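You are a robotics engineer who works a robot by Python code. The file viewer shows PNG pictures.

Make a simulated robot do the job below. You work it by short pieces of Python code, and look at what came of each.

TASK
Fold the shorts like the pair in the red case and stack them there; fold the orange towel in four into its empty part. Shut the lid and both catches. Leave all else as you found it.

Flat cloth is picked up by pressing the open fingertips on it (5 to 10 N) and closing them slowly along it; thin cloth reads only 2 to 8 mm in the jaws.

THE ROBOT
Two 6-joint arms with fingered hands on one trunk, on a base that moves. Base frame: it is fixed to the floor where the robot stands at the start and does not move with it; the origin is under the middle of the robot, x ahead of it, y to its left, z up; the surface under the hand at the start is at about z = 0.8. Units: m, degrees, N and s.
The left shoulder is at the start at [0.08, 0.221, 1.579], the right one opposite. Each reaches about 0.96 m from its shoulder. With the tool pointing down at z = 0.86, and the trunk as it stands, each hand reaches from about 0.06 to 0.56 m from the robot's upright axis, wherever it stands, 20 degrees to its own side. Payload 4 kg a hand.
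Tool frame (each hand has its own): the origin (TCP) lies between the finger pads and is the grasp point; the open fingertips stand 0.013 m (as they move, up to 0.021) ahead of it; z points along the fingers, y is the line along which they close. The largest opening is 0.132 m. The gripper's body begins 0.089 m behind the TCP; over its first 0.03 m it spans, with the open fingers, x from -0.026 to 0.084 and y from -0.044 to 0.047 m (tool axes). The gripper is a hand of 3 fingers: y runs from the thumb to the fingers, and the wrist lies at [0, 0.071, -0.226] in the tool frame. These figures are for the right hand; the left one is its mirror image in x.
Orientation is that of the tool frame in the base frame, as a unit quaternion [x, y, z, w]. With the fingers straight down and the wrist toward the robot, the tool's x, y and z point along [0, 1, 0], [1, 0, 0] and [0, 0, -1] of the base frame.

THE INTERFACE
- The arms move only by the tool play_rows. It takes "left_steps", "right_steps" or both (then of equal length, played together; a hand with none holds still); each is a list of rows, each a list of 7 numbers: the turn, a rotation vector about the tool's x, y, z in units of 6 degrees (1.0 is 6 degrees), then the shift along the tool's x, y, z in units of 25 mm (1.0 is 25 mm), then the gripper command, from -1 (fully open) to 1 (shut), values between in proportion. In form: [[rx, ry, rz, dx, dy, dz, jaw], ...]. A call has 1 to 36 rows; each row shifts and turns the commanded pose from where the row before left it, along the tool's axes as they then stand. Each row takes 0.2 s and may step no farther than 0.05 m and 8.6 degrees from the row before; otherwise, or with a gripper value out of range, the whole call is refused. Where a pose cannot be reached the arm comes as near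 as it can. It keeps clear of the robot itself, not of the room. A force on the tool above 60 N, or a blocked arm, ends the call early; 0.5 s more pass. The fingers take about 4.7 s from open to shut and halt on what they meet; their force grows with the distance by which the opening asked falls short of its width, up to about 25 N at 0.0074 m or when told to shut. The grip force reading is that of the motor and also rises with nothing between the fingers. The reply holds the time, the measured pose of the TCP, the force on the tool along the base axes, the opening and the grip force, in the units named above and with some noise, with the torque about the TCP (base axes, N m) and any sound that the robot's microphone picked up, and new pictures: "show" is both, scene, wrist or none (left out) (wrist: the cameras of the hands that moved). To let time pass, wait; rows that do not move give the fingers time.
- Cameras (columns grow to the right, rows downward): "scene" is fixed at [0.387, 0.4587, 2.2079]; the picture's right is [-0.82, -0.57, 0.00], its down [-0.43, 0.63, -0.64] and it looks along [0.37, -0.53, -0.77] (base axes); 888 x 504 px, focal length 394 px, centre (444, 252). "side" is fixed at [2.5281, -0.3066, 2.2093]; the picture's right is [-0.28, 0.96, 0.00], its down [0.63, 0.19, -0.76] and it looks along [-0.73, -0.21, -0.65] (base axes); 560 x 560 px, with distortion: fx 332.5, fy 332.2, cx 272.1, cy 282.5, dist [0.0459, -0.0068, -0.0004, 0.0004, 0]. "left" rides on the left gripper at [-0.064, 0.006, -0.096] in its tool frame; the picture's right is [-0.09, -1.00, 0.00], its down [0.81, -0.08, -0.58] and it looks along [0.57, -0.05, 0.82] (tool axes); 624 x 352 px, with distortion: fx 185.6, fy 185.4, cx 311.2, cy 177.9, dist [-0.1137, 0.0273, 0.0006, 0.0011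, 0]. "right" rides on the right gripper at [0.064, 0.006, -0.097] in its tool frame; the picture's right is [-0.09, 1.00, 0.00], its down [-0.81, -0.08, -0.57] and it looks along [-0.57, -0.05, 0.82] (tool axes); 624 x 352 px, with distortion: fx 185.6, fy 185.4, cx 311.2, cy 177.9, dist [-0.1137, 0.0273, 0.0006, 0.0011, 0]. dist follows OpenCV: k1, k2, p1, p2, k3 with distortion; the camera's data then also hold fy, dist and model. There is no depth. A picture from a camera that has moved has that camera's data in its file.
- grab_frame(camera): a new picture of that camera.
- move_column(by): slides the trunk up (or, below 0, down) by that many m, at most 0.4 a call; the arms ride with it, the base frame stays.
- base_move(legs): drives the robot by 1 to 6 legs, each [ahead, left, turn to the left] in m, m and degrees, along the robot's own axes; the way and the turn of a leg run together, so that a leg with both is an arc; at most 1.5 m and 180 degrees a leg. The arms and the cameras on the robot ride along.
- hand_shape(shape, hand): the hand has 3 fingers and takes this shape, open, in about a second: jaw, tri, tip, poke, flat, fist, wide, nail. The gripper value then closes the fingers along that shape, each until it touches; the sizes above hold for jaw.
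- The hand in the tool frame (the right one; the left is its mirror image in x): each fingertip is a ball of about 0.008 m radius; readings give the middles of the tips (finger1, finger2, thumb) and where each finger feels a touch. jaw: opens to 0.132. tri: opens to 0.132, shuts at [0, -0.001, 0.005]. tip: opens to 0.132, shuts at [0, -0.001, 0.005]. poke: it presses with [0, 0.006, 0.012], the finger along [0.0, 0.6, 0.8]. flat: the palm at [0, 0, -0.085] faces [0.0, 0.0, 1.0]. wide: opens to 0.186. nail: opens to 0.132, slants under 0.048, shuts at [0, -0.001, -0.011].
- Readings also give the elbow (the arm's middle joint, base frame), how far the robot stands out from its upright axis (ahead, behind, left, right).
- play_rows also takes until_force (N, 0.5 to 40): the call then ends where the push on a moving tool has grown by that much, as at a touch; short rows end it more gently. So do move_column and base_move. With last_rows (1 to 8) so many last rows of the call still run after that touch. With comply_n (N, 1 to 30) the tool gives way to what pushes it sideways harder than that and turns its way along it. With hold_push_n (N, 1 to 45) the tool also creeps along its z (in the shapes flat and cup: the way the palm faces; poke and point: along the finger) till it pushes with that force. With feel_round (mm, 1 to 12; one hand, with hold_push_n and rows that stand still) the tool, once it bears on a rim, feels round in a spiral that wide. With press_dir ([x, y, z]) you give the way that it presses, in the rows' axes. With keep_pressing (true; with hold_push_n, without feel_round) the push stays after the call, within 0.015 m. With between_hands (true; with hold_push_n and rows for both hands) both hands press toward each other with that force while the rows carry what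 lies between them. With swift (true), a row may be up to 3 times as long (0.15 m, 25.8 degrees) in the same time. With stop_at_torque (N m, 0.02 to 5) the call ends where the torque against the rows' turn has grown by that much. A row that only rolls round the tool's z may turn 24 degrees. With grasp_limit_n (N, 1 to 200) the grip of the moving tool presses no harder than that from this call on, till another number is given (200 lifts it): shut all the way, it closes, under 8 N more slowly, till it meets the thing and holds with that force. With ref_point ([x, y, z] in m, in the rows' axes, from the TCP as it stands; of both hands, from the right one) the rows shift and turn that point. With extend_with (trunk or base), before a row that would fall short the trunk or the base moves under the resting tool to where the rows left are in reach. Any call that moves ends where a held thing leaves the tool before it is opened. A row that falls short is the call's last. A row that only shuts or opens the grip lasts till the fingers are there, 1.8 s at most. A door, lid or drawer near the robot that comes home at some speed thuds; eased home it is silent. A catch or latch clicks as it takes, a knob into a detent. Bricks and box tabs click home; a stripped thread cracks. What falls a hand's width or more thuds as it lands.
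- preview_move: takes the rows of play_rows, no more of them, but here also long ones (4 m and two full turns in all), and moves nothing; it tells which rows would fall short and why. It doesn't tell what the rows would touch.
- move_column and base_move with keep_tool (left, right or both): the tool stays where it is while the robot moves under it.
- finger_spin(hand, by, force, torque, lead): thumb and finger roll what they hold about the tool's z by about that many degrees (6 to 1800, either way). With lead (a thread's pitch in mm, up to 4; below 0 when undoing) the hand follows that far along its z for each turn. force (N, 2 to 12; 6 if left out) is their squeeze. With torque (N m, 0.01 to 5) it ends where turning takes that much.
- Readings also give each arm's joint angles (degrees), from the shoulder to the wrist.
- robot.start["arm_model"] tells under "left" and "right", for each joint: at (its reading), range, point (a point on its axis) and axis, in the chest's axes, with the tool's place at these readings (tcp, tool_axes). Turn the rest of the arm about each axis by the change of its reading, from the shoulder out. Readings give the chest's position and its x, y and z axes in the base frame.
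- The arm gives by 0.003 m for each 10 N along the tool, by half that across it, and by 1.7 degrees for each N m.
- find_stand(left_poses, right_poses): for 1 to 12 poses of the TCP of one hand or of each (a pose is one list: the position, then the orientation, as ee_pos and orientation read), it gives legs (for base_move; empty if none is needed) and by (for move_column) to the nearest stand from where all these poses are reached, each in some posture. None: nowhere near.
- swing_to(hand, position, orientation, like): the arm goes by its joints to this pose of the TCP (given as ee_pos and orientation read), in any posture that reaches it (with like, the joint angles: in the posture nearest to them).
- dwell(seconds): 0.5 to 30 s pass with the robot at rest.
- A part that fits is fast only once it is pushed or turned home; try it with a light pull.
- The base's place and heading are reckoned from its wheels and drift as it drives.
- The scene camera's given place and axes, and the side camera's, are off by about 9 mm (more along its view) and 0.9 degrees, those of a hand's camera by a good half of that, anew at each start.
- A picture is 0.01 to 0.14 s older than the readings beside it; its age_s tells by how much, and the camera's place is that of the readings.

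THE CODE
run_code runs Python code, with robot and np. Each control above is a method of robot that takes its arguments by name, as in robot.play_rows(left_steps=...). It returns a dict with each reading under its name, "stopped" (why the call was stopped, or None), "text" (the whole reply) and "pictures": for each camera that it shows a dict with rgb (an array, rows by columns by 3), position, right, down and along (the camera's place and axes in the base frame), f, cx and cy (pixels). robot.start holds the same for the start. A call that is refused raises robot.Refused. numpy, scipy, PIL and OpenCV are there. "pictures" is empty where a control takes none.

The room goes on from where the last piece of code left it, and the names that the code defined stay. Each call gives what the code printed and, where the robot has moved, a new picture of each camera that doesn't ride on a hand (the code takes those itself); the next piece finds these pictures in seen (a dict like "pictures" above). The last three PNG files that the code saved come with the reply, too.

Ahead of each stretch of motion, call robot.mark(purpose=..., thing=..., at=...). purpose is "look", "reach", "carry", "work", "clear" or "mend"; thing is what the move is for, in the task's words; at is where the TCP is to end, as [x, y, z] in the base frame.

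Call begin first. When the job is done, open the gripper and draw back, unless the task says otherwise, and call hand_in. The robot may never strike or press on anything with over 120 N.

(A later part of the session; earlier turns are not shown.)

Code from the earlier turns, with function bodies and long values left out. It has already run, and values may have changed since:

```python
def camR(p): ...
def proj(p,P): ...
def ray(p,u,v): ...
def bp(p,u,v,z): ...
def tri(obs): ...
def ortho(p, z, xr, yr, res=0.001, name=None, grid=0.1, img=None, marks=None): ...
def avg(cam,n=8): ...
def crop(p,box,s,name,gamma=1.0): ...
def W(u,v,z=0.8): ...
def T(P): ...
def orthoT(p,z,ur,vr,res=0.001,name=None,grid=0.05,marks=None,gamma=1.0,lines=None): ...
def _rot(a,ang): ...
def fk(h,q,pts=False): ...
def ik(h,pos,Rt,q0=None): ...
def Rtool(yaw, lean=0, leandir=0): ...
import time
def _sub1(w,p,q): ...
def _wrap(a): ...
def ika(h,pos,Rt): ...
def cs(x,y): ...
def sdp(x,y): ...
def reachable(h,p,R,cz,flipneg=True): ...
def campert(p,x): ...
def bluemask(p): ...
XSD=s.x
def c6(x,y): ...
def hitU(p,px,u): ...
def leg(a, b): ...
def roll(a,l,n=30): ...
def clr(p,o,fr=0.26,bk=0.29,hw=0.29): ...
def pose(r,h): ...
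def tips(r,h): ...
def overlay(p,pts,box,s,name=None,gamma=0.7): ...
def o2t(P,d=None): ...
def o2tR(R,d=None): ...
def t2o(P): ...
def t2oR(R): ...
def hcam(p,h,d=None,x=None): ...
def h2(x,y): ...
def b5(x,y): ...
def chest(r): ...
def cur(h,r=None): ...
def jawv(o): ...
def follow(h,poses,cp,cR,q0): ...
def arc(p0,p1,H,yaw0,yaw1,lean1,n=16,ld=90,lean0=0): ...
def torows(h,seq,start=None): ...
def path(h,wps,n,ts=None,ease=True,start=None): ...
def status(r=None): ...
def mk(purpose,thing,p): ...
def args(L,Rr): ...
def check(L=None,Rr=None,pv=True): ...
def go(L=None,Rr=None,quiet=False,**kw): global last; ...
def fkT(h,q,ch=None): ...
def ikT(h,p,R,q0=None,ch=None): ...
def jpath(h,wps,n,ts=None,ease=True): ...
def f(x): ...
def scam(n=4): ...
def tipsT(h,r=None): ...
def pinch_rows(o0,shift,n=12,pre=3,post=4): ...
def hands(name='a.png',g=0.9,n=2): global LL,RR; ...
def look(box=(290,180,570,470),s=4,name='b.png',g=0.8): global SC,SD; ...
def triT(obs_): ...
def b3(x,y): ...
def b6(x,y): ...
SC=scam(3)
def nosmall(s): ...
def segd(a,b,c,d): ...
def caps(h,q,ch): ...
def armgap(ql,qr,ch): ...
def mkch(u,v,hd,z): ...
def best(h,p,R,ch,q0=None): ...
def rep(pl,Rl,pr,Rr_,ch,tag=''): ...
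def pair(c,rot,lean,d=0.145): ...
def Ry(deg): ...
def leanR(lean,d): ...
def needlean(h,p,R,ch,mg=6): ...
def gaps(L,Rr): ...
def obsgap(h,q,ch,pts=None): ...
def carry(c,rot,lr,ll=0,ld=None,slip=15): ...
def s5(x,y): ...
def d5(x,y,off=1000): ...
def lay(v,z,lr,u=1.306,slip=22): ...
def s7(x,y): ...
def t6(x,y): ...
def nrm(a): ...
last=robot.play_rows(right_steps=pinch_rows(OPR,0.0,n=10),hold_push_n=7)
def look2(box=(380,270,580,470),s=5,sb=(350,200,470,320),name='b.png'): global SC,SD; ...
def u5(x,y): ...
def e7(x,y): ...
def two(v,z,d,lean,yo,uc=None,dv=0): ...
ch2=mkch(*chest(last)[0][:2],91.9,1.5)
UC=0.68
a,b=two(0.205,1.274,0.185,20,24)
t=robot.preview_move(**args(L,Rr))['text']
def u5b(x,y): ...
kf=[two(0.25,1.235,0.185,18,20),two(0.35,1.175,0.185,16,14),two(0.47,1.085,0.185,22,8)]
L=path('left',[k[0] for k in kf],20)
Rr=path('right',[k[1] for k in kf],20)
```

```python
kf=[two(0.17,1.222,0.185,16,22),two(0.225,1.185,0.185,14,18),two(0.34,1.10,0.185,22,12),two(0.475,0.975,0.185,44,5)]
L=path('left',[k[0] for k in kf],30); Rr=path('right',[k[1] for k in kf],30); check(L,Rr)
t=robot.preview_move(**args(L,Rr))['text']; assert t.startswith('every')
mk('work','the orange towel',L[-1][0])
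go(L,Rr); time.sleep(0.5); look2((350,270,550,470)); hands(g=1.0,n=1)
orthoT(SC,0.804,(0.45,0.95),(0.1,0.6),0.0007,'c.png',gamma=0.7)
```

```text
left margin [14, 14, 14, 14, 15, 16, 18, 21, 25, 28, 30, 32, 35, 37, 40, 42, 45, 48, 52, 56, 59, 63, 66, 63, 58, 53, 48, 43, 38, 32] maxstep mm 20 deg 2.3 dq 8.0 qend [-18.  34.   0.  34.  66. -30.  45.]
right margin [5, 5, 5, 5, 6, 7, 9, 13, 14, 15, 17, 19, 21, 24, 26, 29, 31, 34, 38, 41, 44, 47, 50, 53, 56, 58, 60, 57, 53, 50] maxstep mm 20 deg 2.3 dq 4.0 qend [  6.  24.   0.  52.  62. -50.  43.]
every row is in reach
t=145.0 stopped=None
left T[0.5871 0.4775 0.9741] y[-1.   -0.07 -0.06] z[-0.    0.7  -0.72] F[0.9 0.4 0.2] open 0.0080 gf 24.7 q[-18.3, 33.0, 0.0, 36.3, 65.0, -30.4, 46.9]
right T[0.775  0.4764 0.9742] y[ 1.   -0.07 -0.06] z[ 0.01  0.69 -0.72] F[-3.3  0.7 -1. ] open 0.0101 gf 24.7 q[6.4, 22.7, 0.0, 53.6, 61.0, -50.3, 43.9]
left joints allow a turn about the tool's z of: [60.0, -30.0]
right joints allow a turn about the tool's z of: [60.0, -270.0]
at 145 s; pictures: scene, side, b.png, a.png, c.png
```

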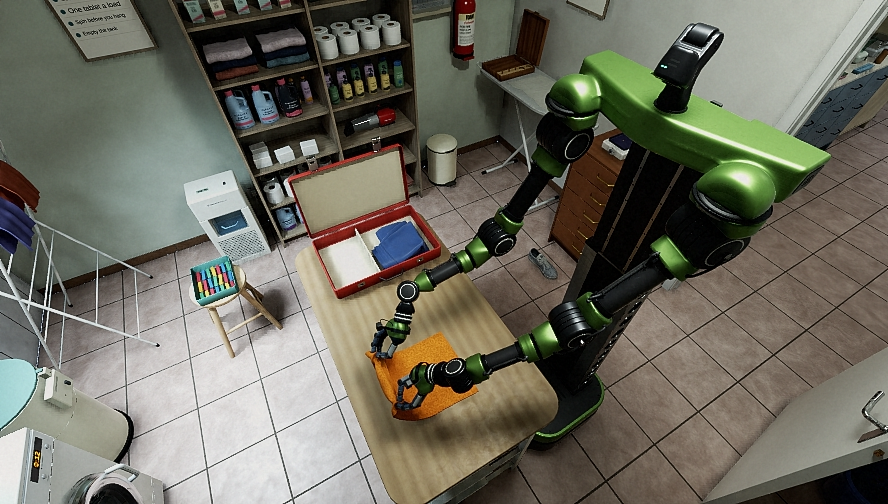

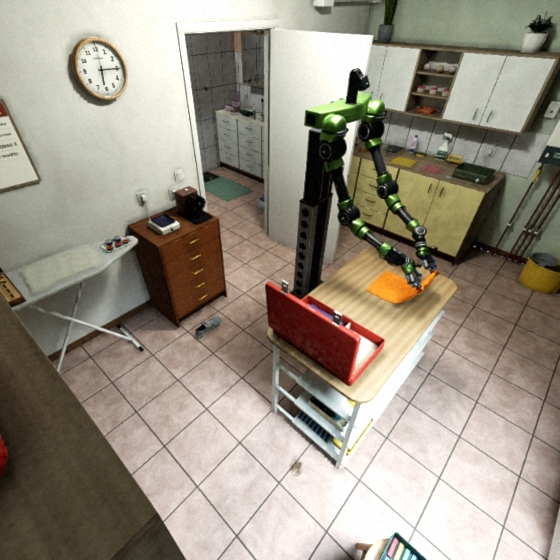

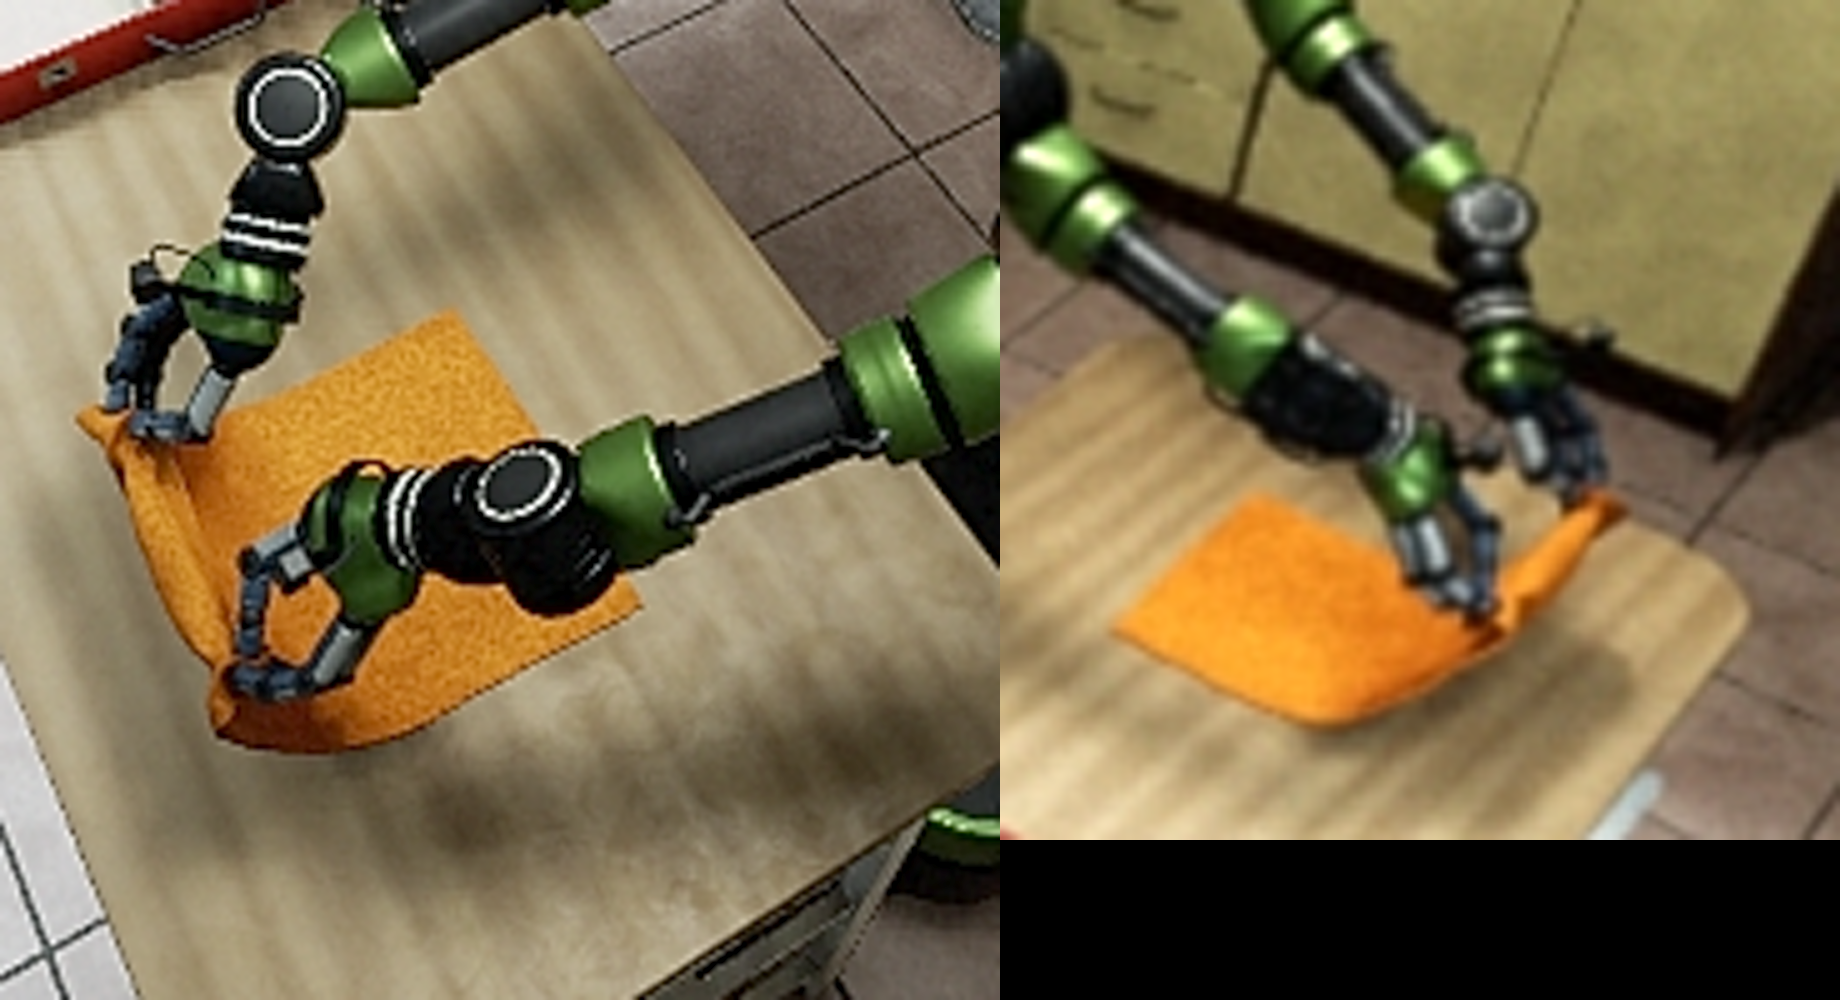

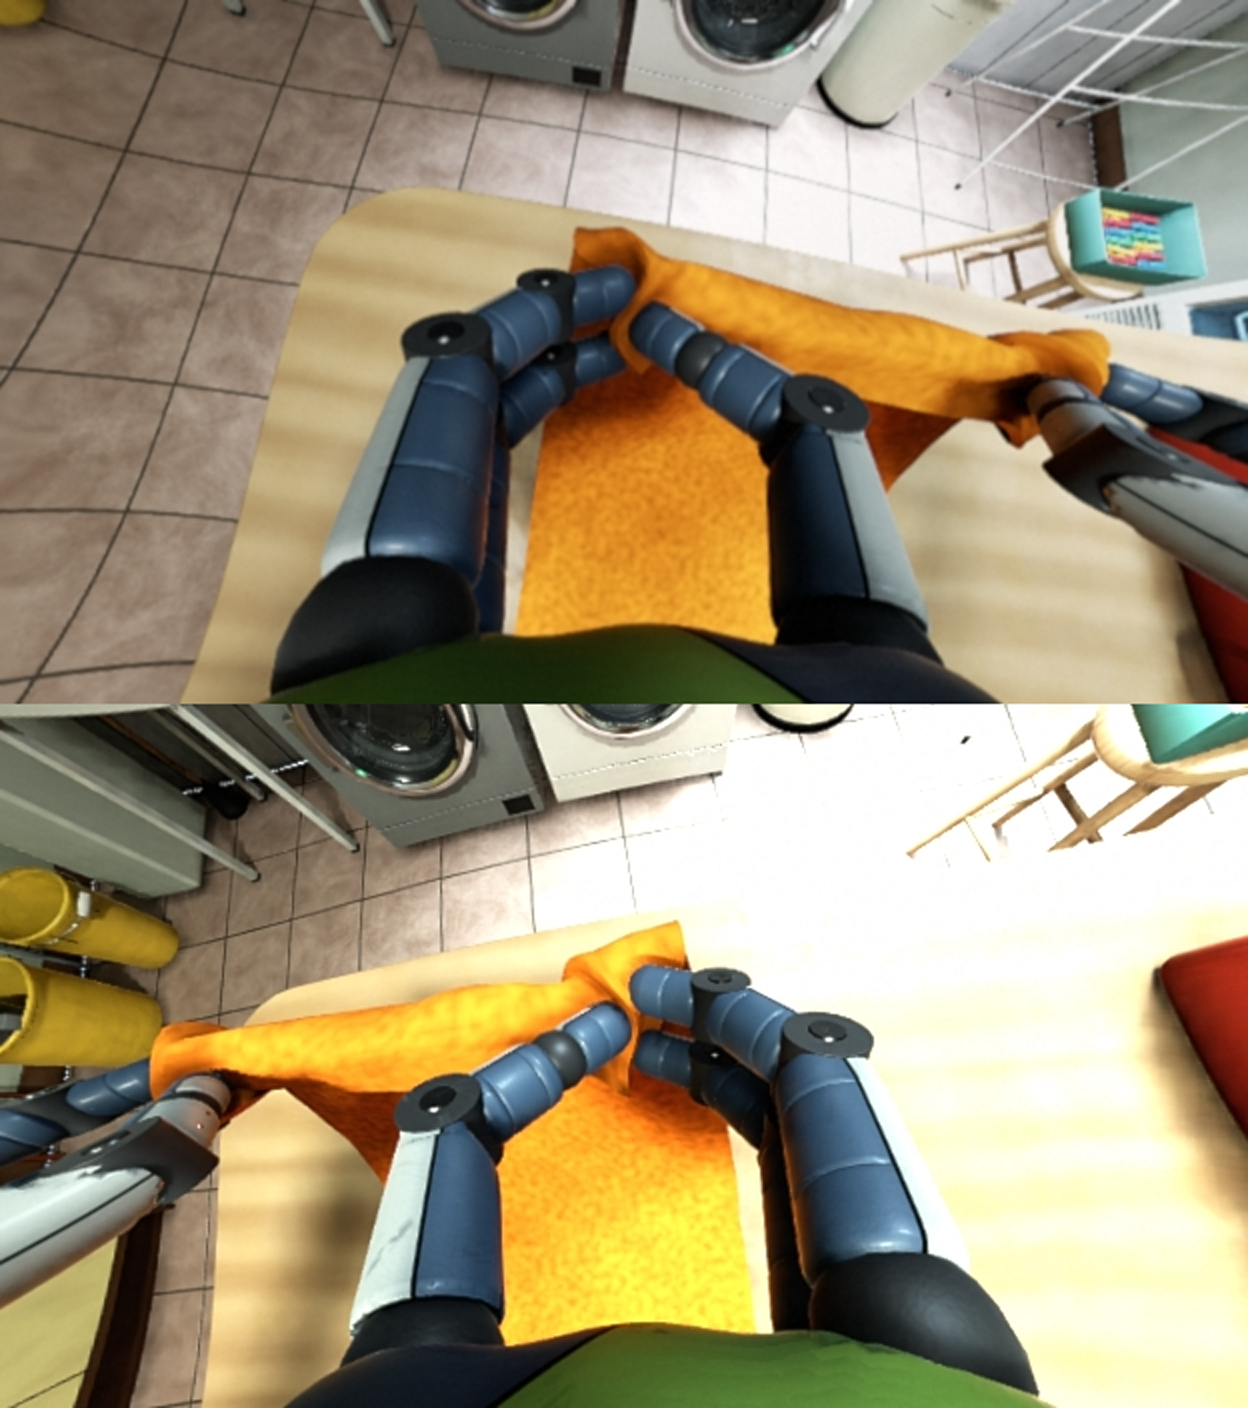

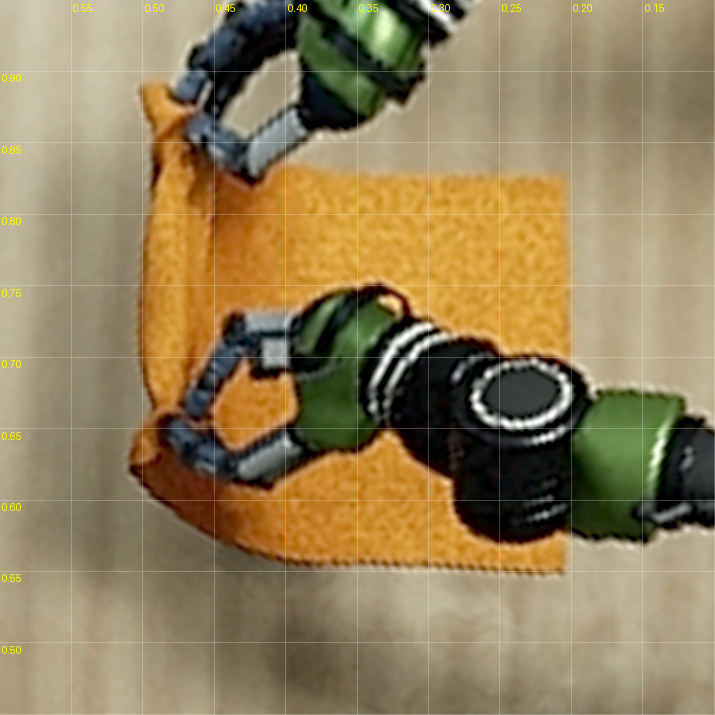

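```python
UC=0.687
kf=[two(0.445,0.94,0.181,36,4),two(0.365,0.918,0.18,24,2),two(0.285,0.875,0.18,14,0),two(0.228,0.828,0.181,8,0)]
L=path('left',[k[0] for k in kf],22); Rr=path('right',[k[1] for k in kf],22); check(L,Rr)
t=robot.preview_move(**args(L,Rr))['text']; assert t.startswith('every')
mk('work','the orange towel',L[-1][0])
go(L,Rr); time.sleep(0.3); look2((370,280,530,440),6,(350,230,470,340)); hands(g=1.0,n=1)
orthoT(SC,0.808,(0.45,0.95),(0.1,0.6),0.0007,'c.png',gamma=0.7)
```

```text
left margin [30, 29, 27, 27, 29, 32, 37, 41, 45, 47, 49, 50, 51, 51, 51, 51, 50, 49, 49, 47, 46, 45] maxstep mm 17 deg 2.5 dq 5.0 qend [-24.  17.   0.  47.  46. -51.  82.]
right margin [49, 49, 48, 48, 49, 51, 53, 54, 52, 50, 48, 47, 46, 45, 44, 44, 43, 44, 44, 44, 44, 44] maxstep mm 17 deg 2.5 dq 3.0 qend [  8.   7.   0.  60.  43. -71.  66.]
every row is in reach
t=150.1 stopped=None
left T[0.5955 0.2268 0.8293] y[-1. -0.  0.] z[-0.    0.14 -0.99] F[0.2 0.8 0.6] open 0.0080 gf 25.0 q[-23.6, 15.9, 0.0, 49.0, 45.9, -51.4, 83.0]
right T[0.7772 0.228  0.8282] y[ 1.    0.   -0.01] z[-0.01  0.14 -0.99] F[-0.4  0.5  0. ] open 0.0101 gf 25.0 q[8.3, 7.3, 0.0, 60.7, 43.6, -71.2, 65.4]
left joints allow a turn about the tool's z of: [50.0, -40.0]
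right joints allow a turn about the tool's z of: [70.0, -260.0]
at 150 s; pictures: scene, side, b.png, a.png, c.png
```

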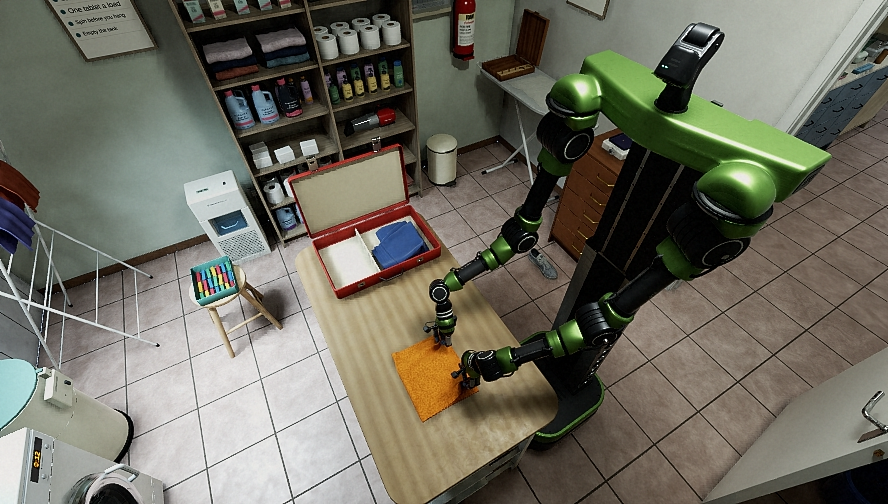

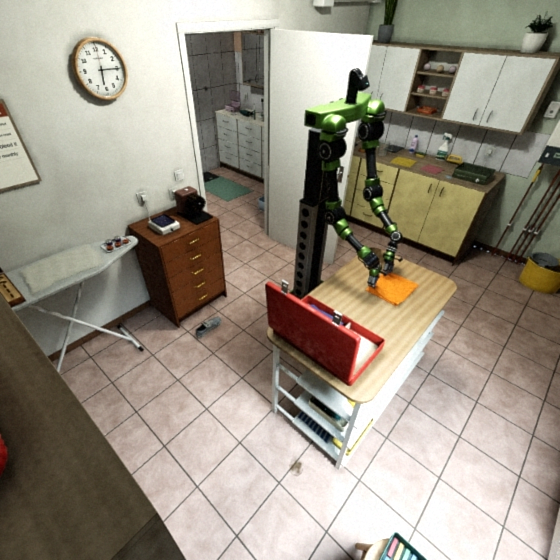

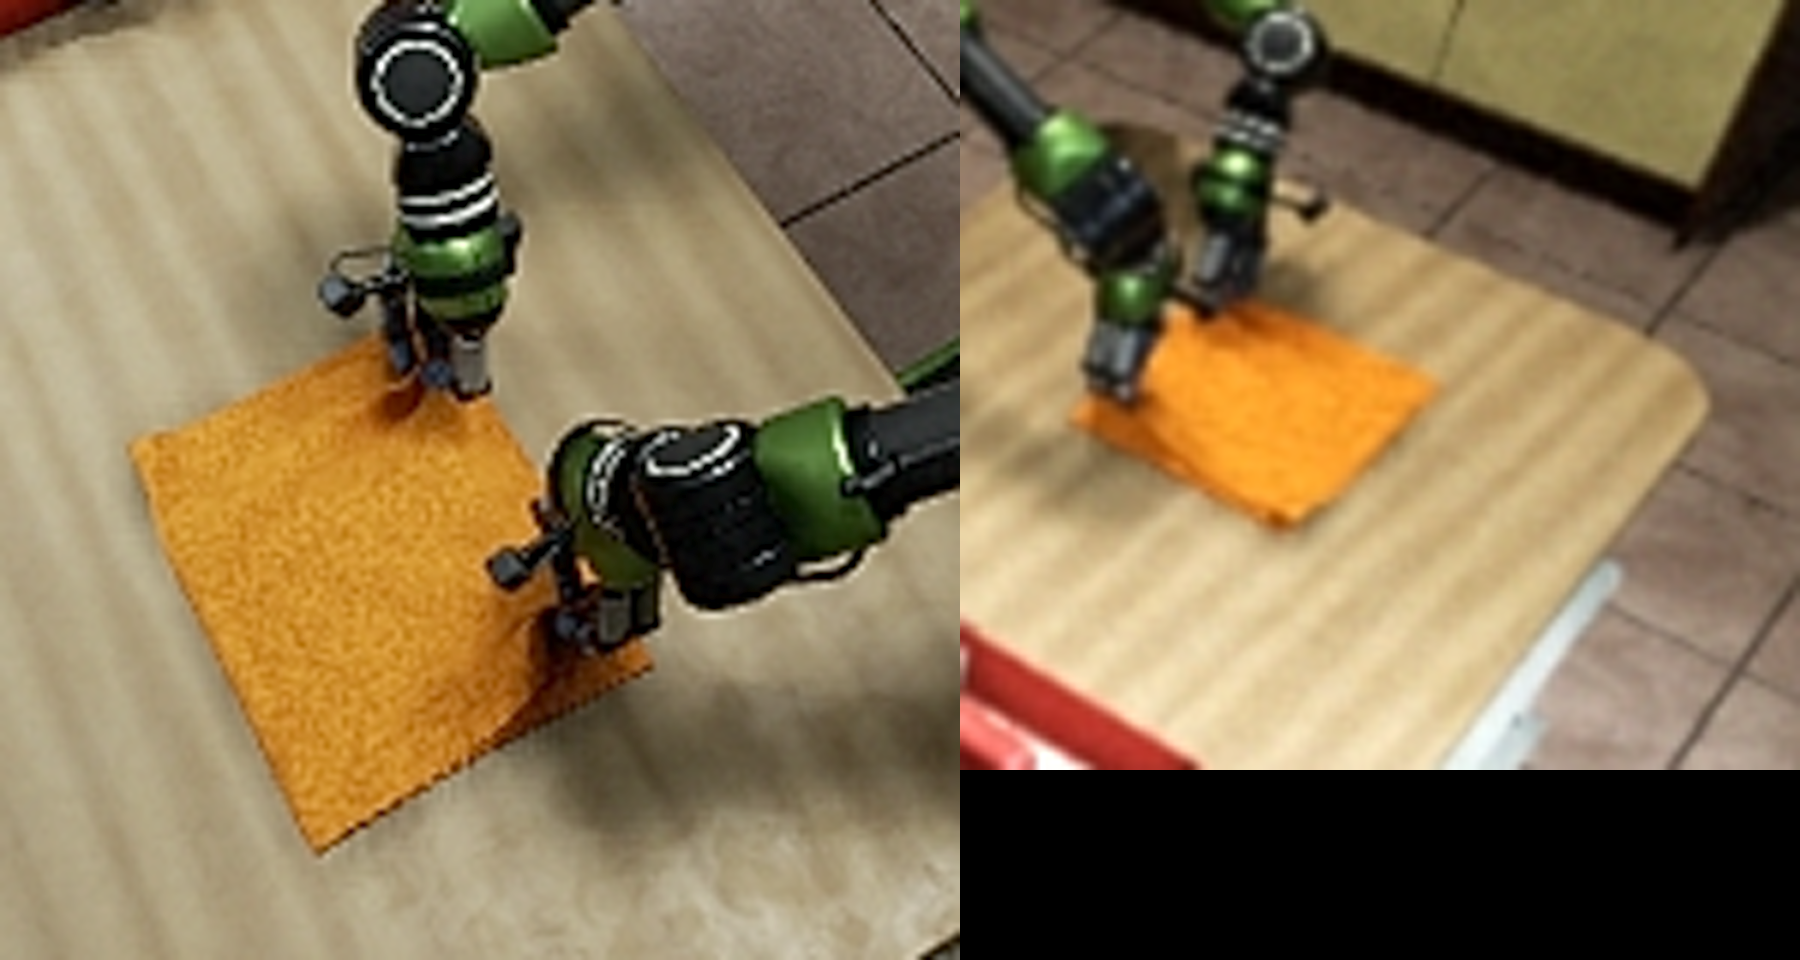

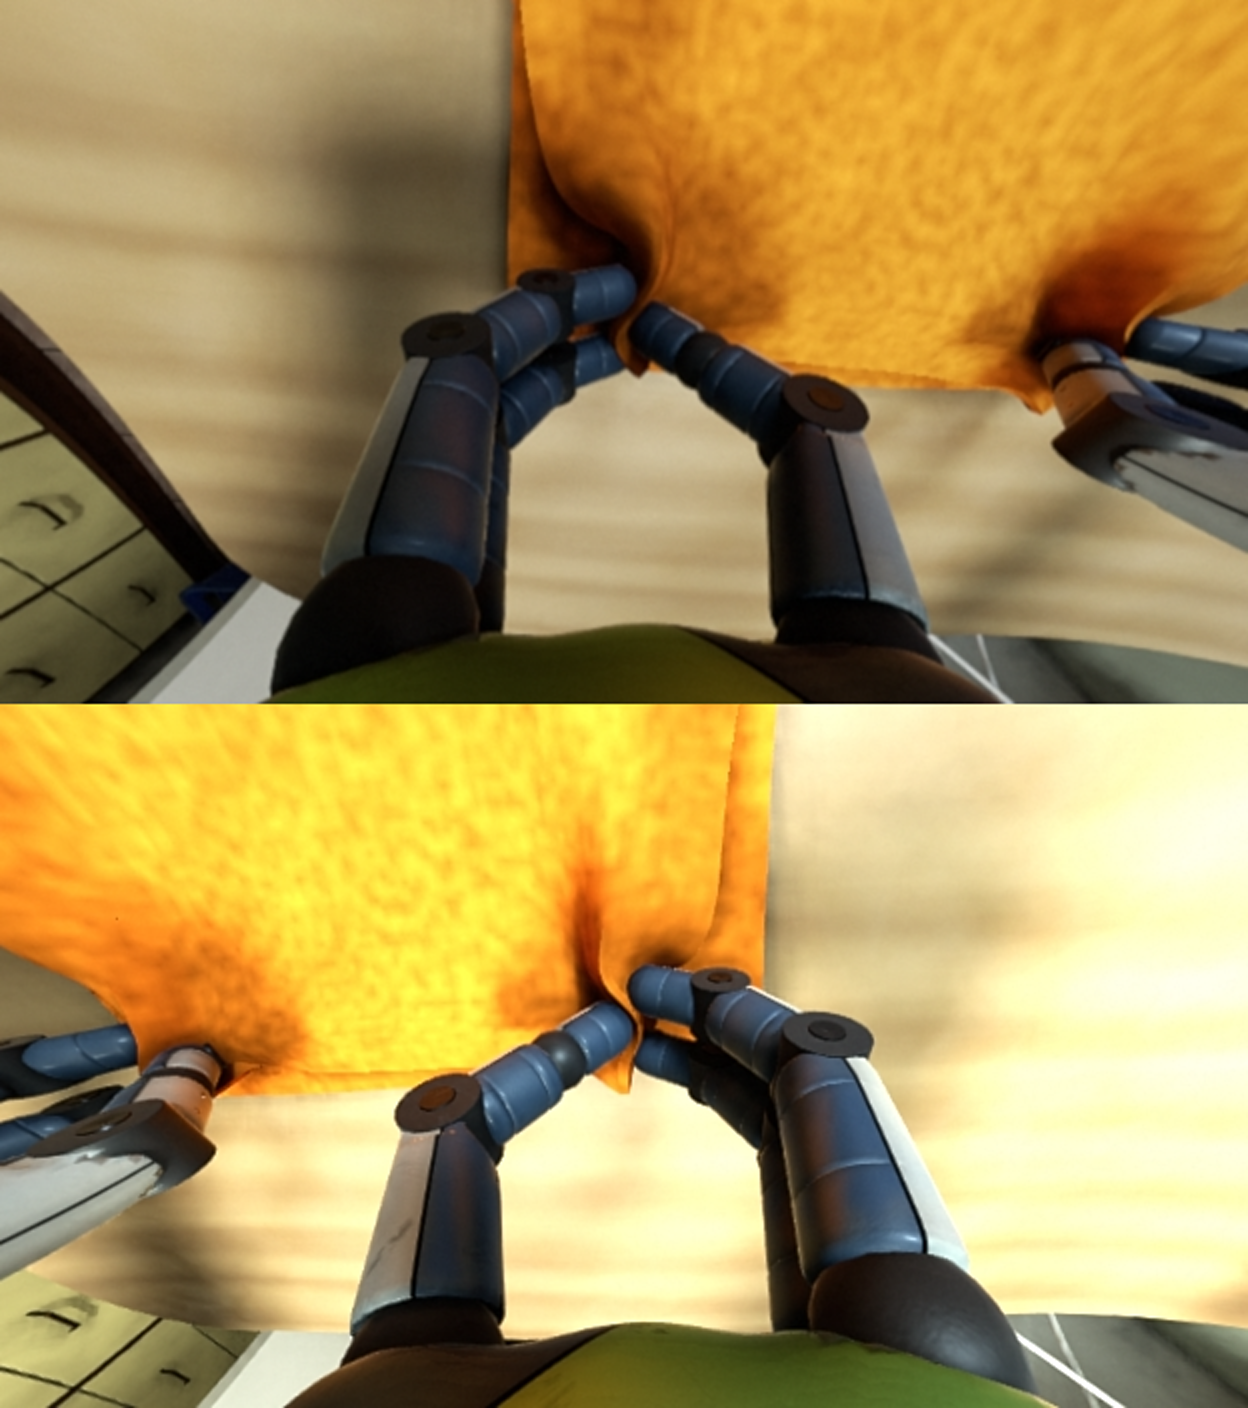

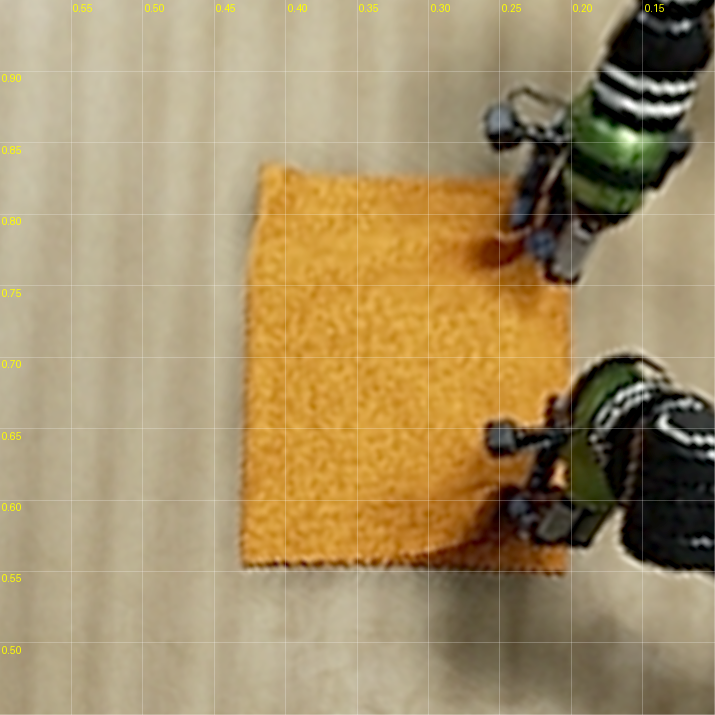

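```python
ts=[0.2,0.6,1.0]
L=nosmall(path('left',[((0.595,0.217,0.823),Rtool(180,5,90),0),((0.582,0.216,0.826),Rtool(180,5,90),0.045),((0.575,0.21,0.93),Rtool(172,5,90),0.06)],17,ts=ts,ease=False))
Rr=nosmall(path('right',[((0.777,0.224,0.823),Rtool(0,5,90),0),((0.79,0.223,0.826),Rtool(0,5,90),0.045),((0.76,0.17,0.93),Rtool(-8,5,90),0.06)],17,ts=ts,ease=False))
check(L,Rr)
mk('clear','the orange towel',L[-1][0])
go(L,Rr); look2((370,280,530,440),6,(350,230,470,340)); hands(g=1.0,n=1)
orthoT(SC,0.808,(0.45,0.95),(0.1,0.6),0.0007,'c.png',gamma=0.7)
```

```text
left margin [45, 44, 43, 43, 44, 44, 44, 45, 46, 46, 47, 50, 54, 50, 46, 43, 39] maxstep mm 23 deg 1.2 dq 5.0 qend [-21.   9.   0.  77.  39. -76.  92.]
right margin [44, 44, 43, 43, 43, 43, 42, 42, 42, 42, 42, 41, 40, 38, 37, 35, 34] maxstep mm 26 deg 1.2 dq 7.0 qend [  6.  -7.   0.  94.  41. -81.  89.]
every row is in reach
t=154.0 stopped=None
left T[0.5742 0.2101 0.9301] y[-0.99  0.14  0.01] z[-0.    0.09 -1.  ] F[-0.1  0.5 -0.4] open 0.0595 gf 0.1 q[-20.8, 8.5, 0.0, 77.5, 39.0, -76.7, 92.3]
right T[0.759  0.1695 0.9305] y[ 0.99 -0.14 -0.01] z[ 0.    0.09 -1.  ] F[-0.  -0.1 -0.2] open 0.0595 gf 0.0 q[5.8, -7.5, 0.0, 95.2, 40.7, -81.2, 88.7]
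left joints allow a turn about the tool's z of: [280.0, -60.0]
right joints allow a turn about the tool's z of: [70.0, -60.0]
at 154 s; pictures: scene, side, b.png, a.png, c.png
```

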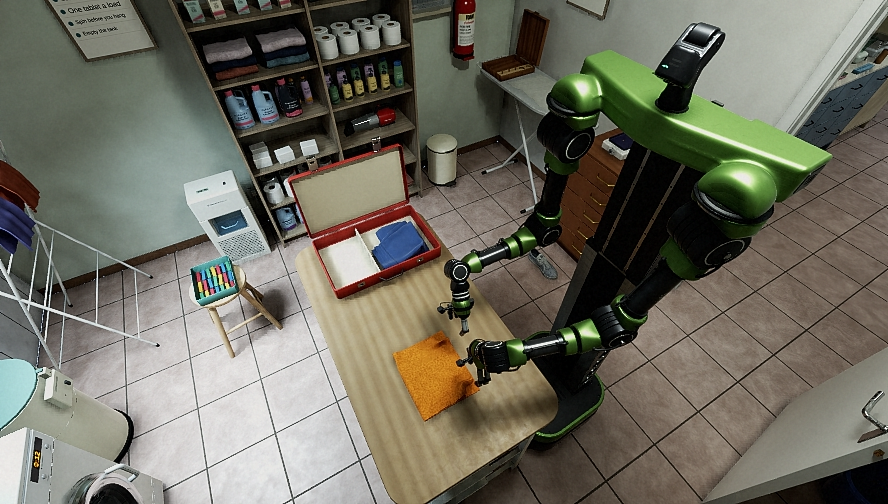

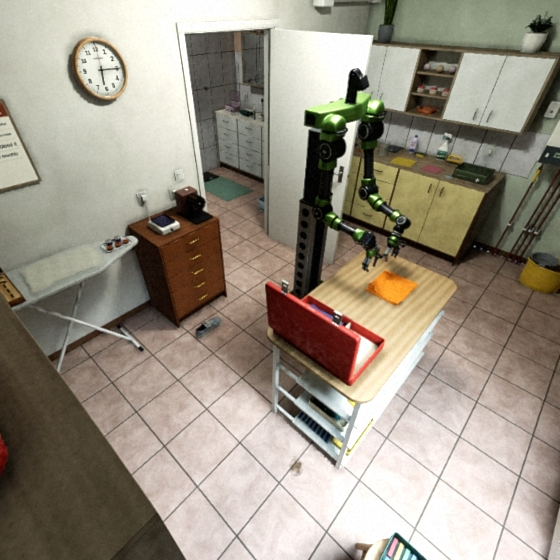

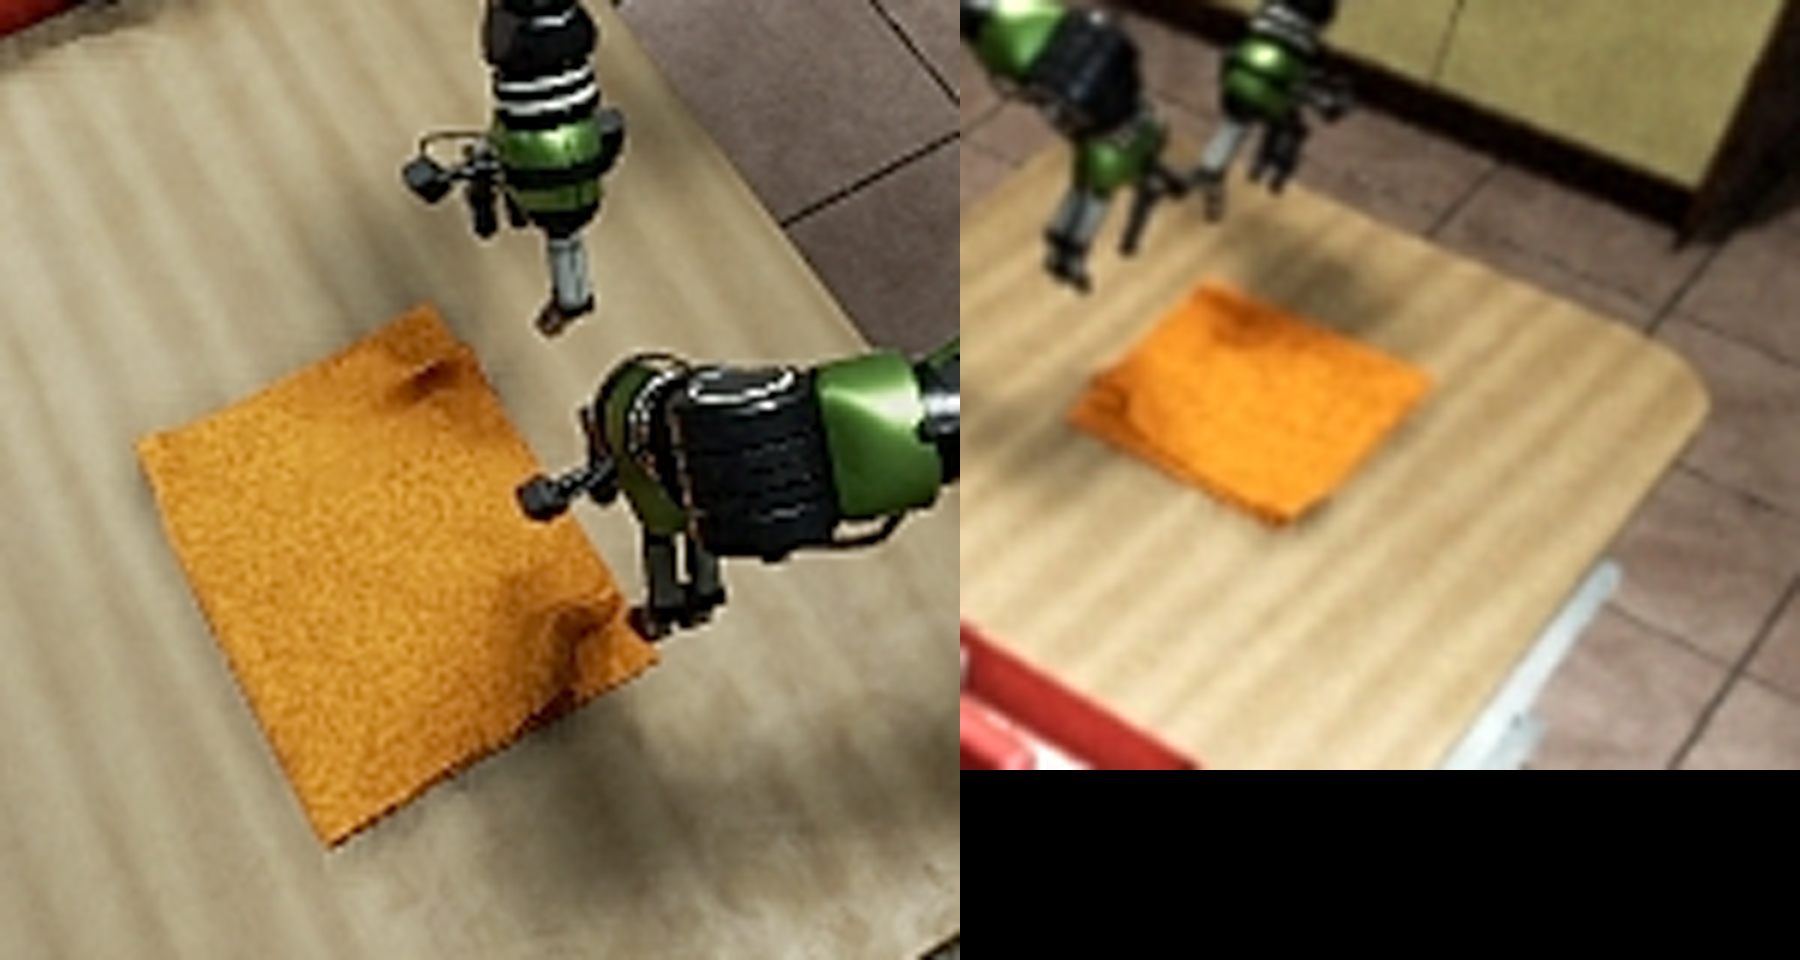

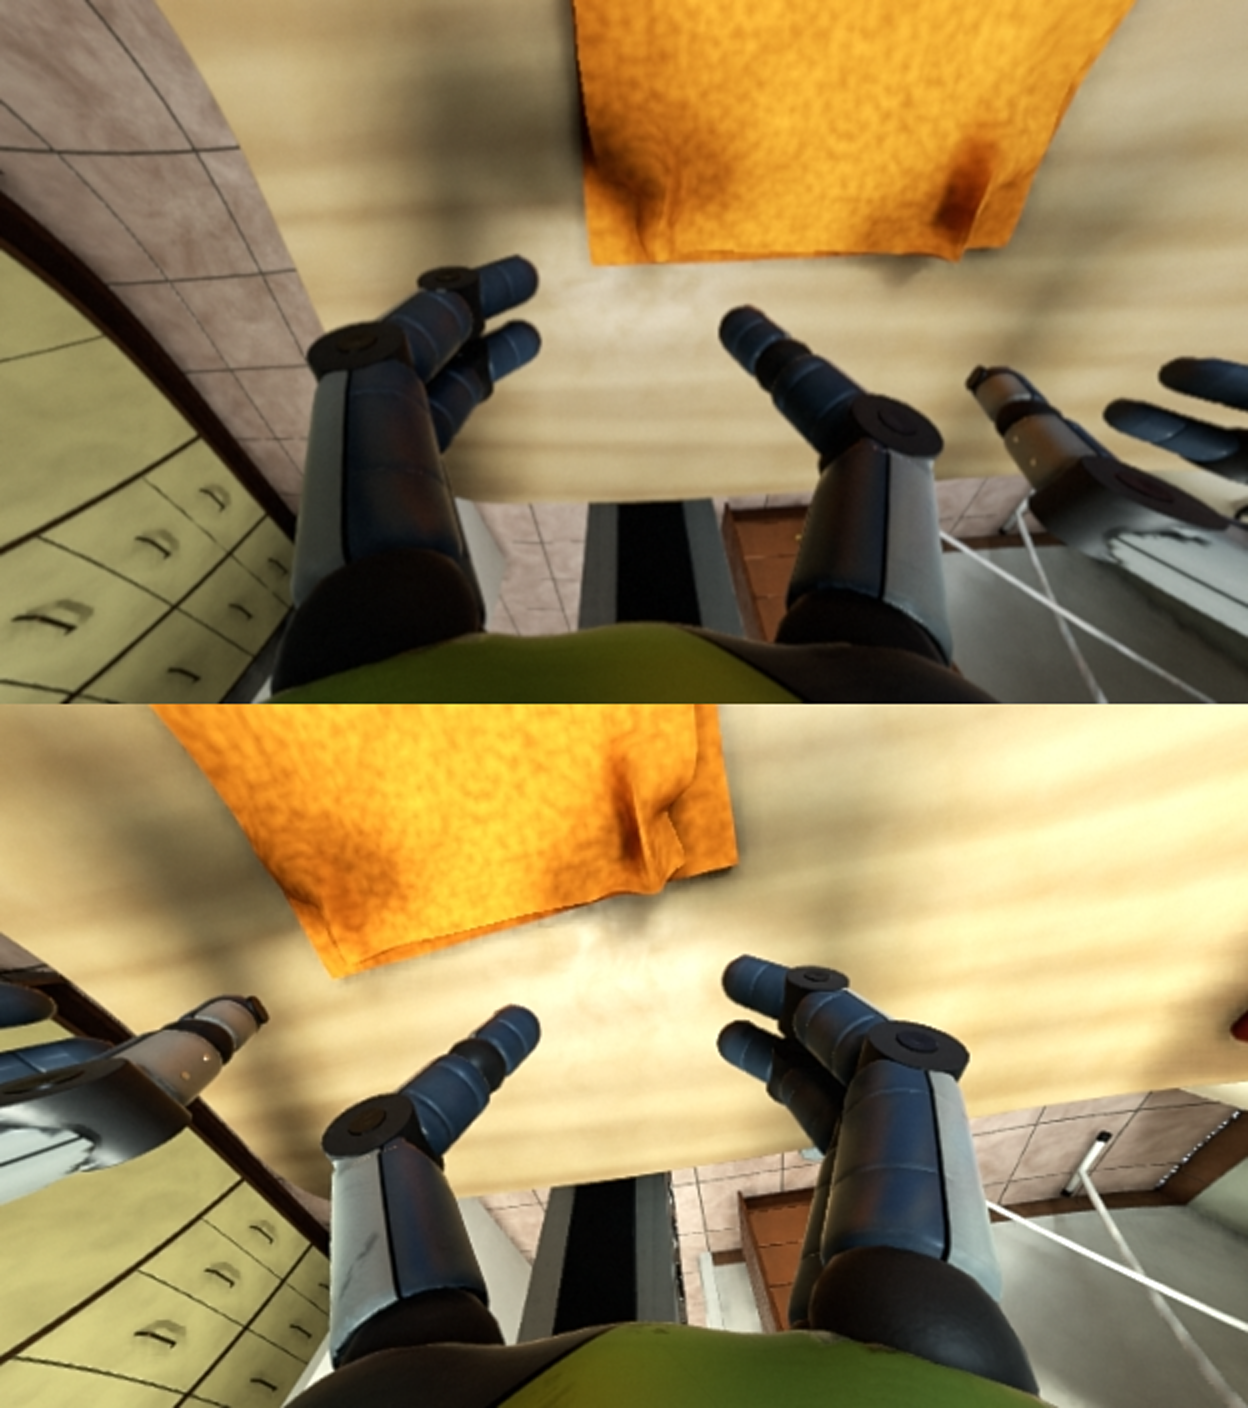

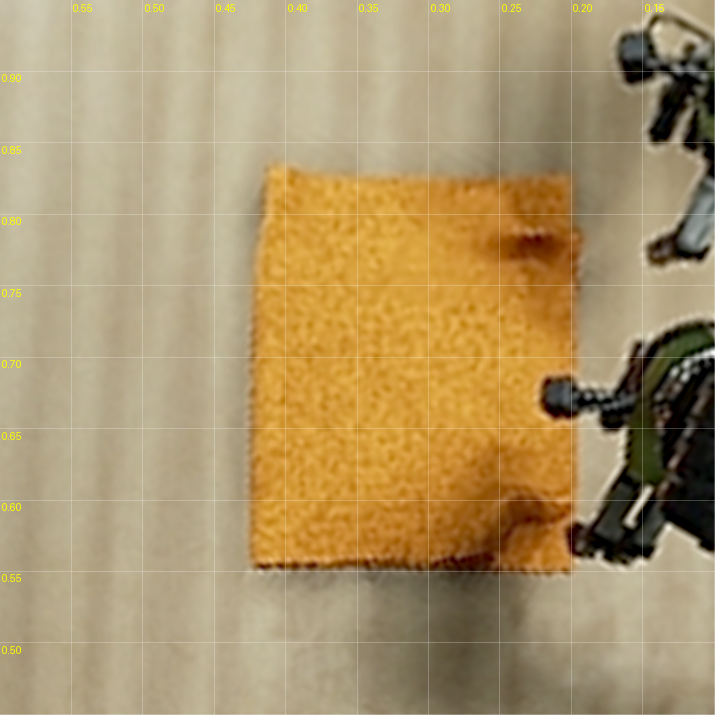

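```python
import inspect
status()
SC=scam(3); SD=campert(avg('side',3),XSD)
crop(SC,(150,100,750,504),2,'a.png',0.8)
crop(SD,(180,130,500,400),4,'b.png',0.9)
orthoT(SC,0.805,(0.4,1.55),(-0.05,0.65),0.001,'c.png',0.1)
```

```text
t=154.0 stopped=None
left T[0.5742 0.2101 0.9301] y[-0.99  0.14  0.01] z[-0.    0.09 -1.  ] F[-0.1  0.5 -0.4] open 0.0595 gf 0.1 q[-20.8, 8.5, 0.0, 77.5, 39.0, -76.7, 92.3]
right T[0.759  0.1695 0.9305] y[ 0.99 -0.14 -0.01] z[ 0.    0.09 -1.  ] F[-0.  -0.1 -0.2] open 0.0595 gf 0.0 q[5.8, -7.5, 0.0, 95.2, 40.7, -81.2, 88.7]
left joints allow a turn about the tool's z of: [280.0, -60.0]
right joints allow a turn about the tool's z of: [70.0, -60.0]
at 154 s; pictures: a.png, b.png, c.png
```

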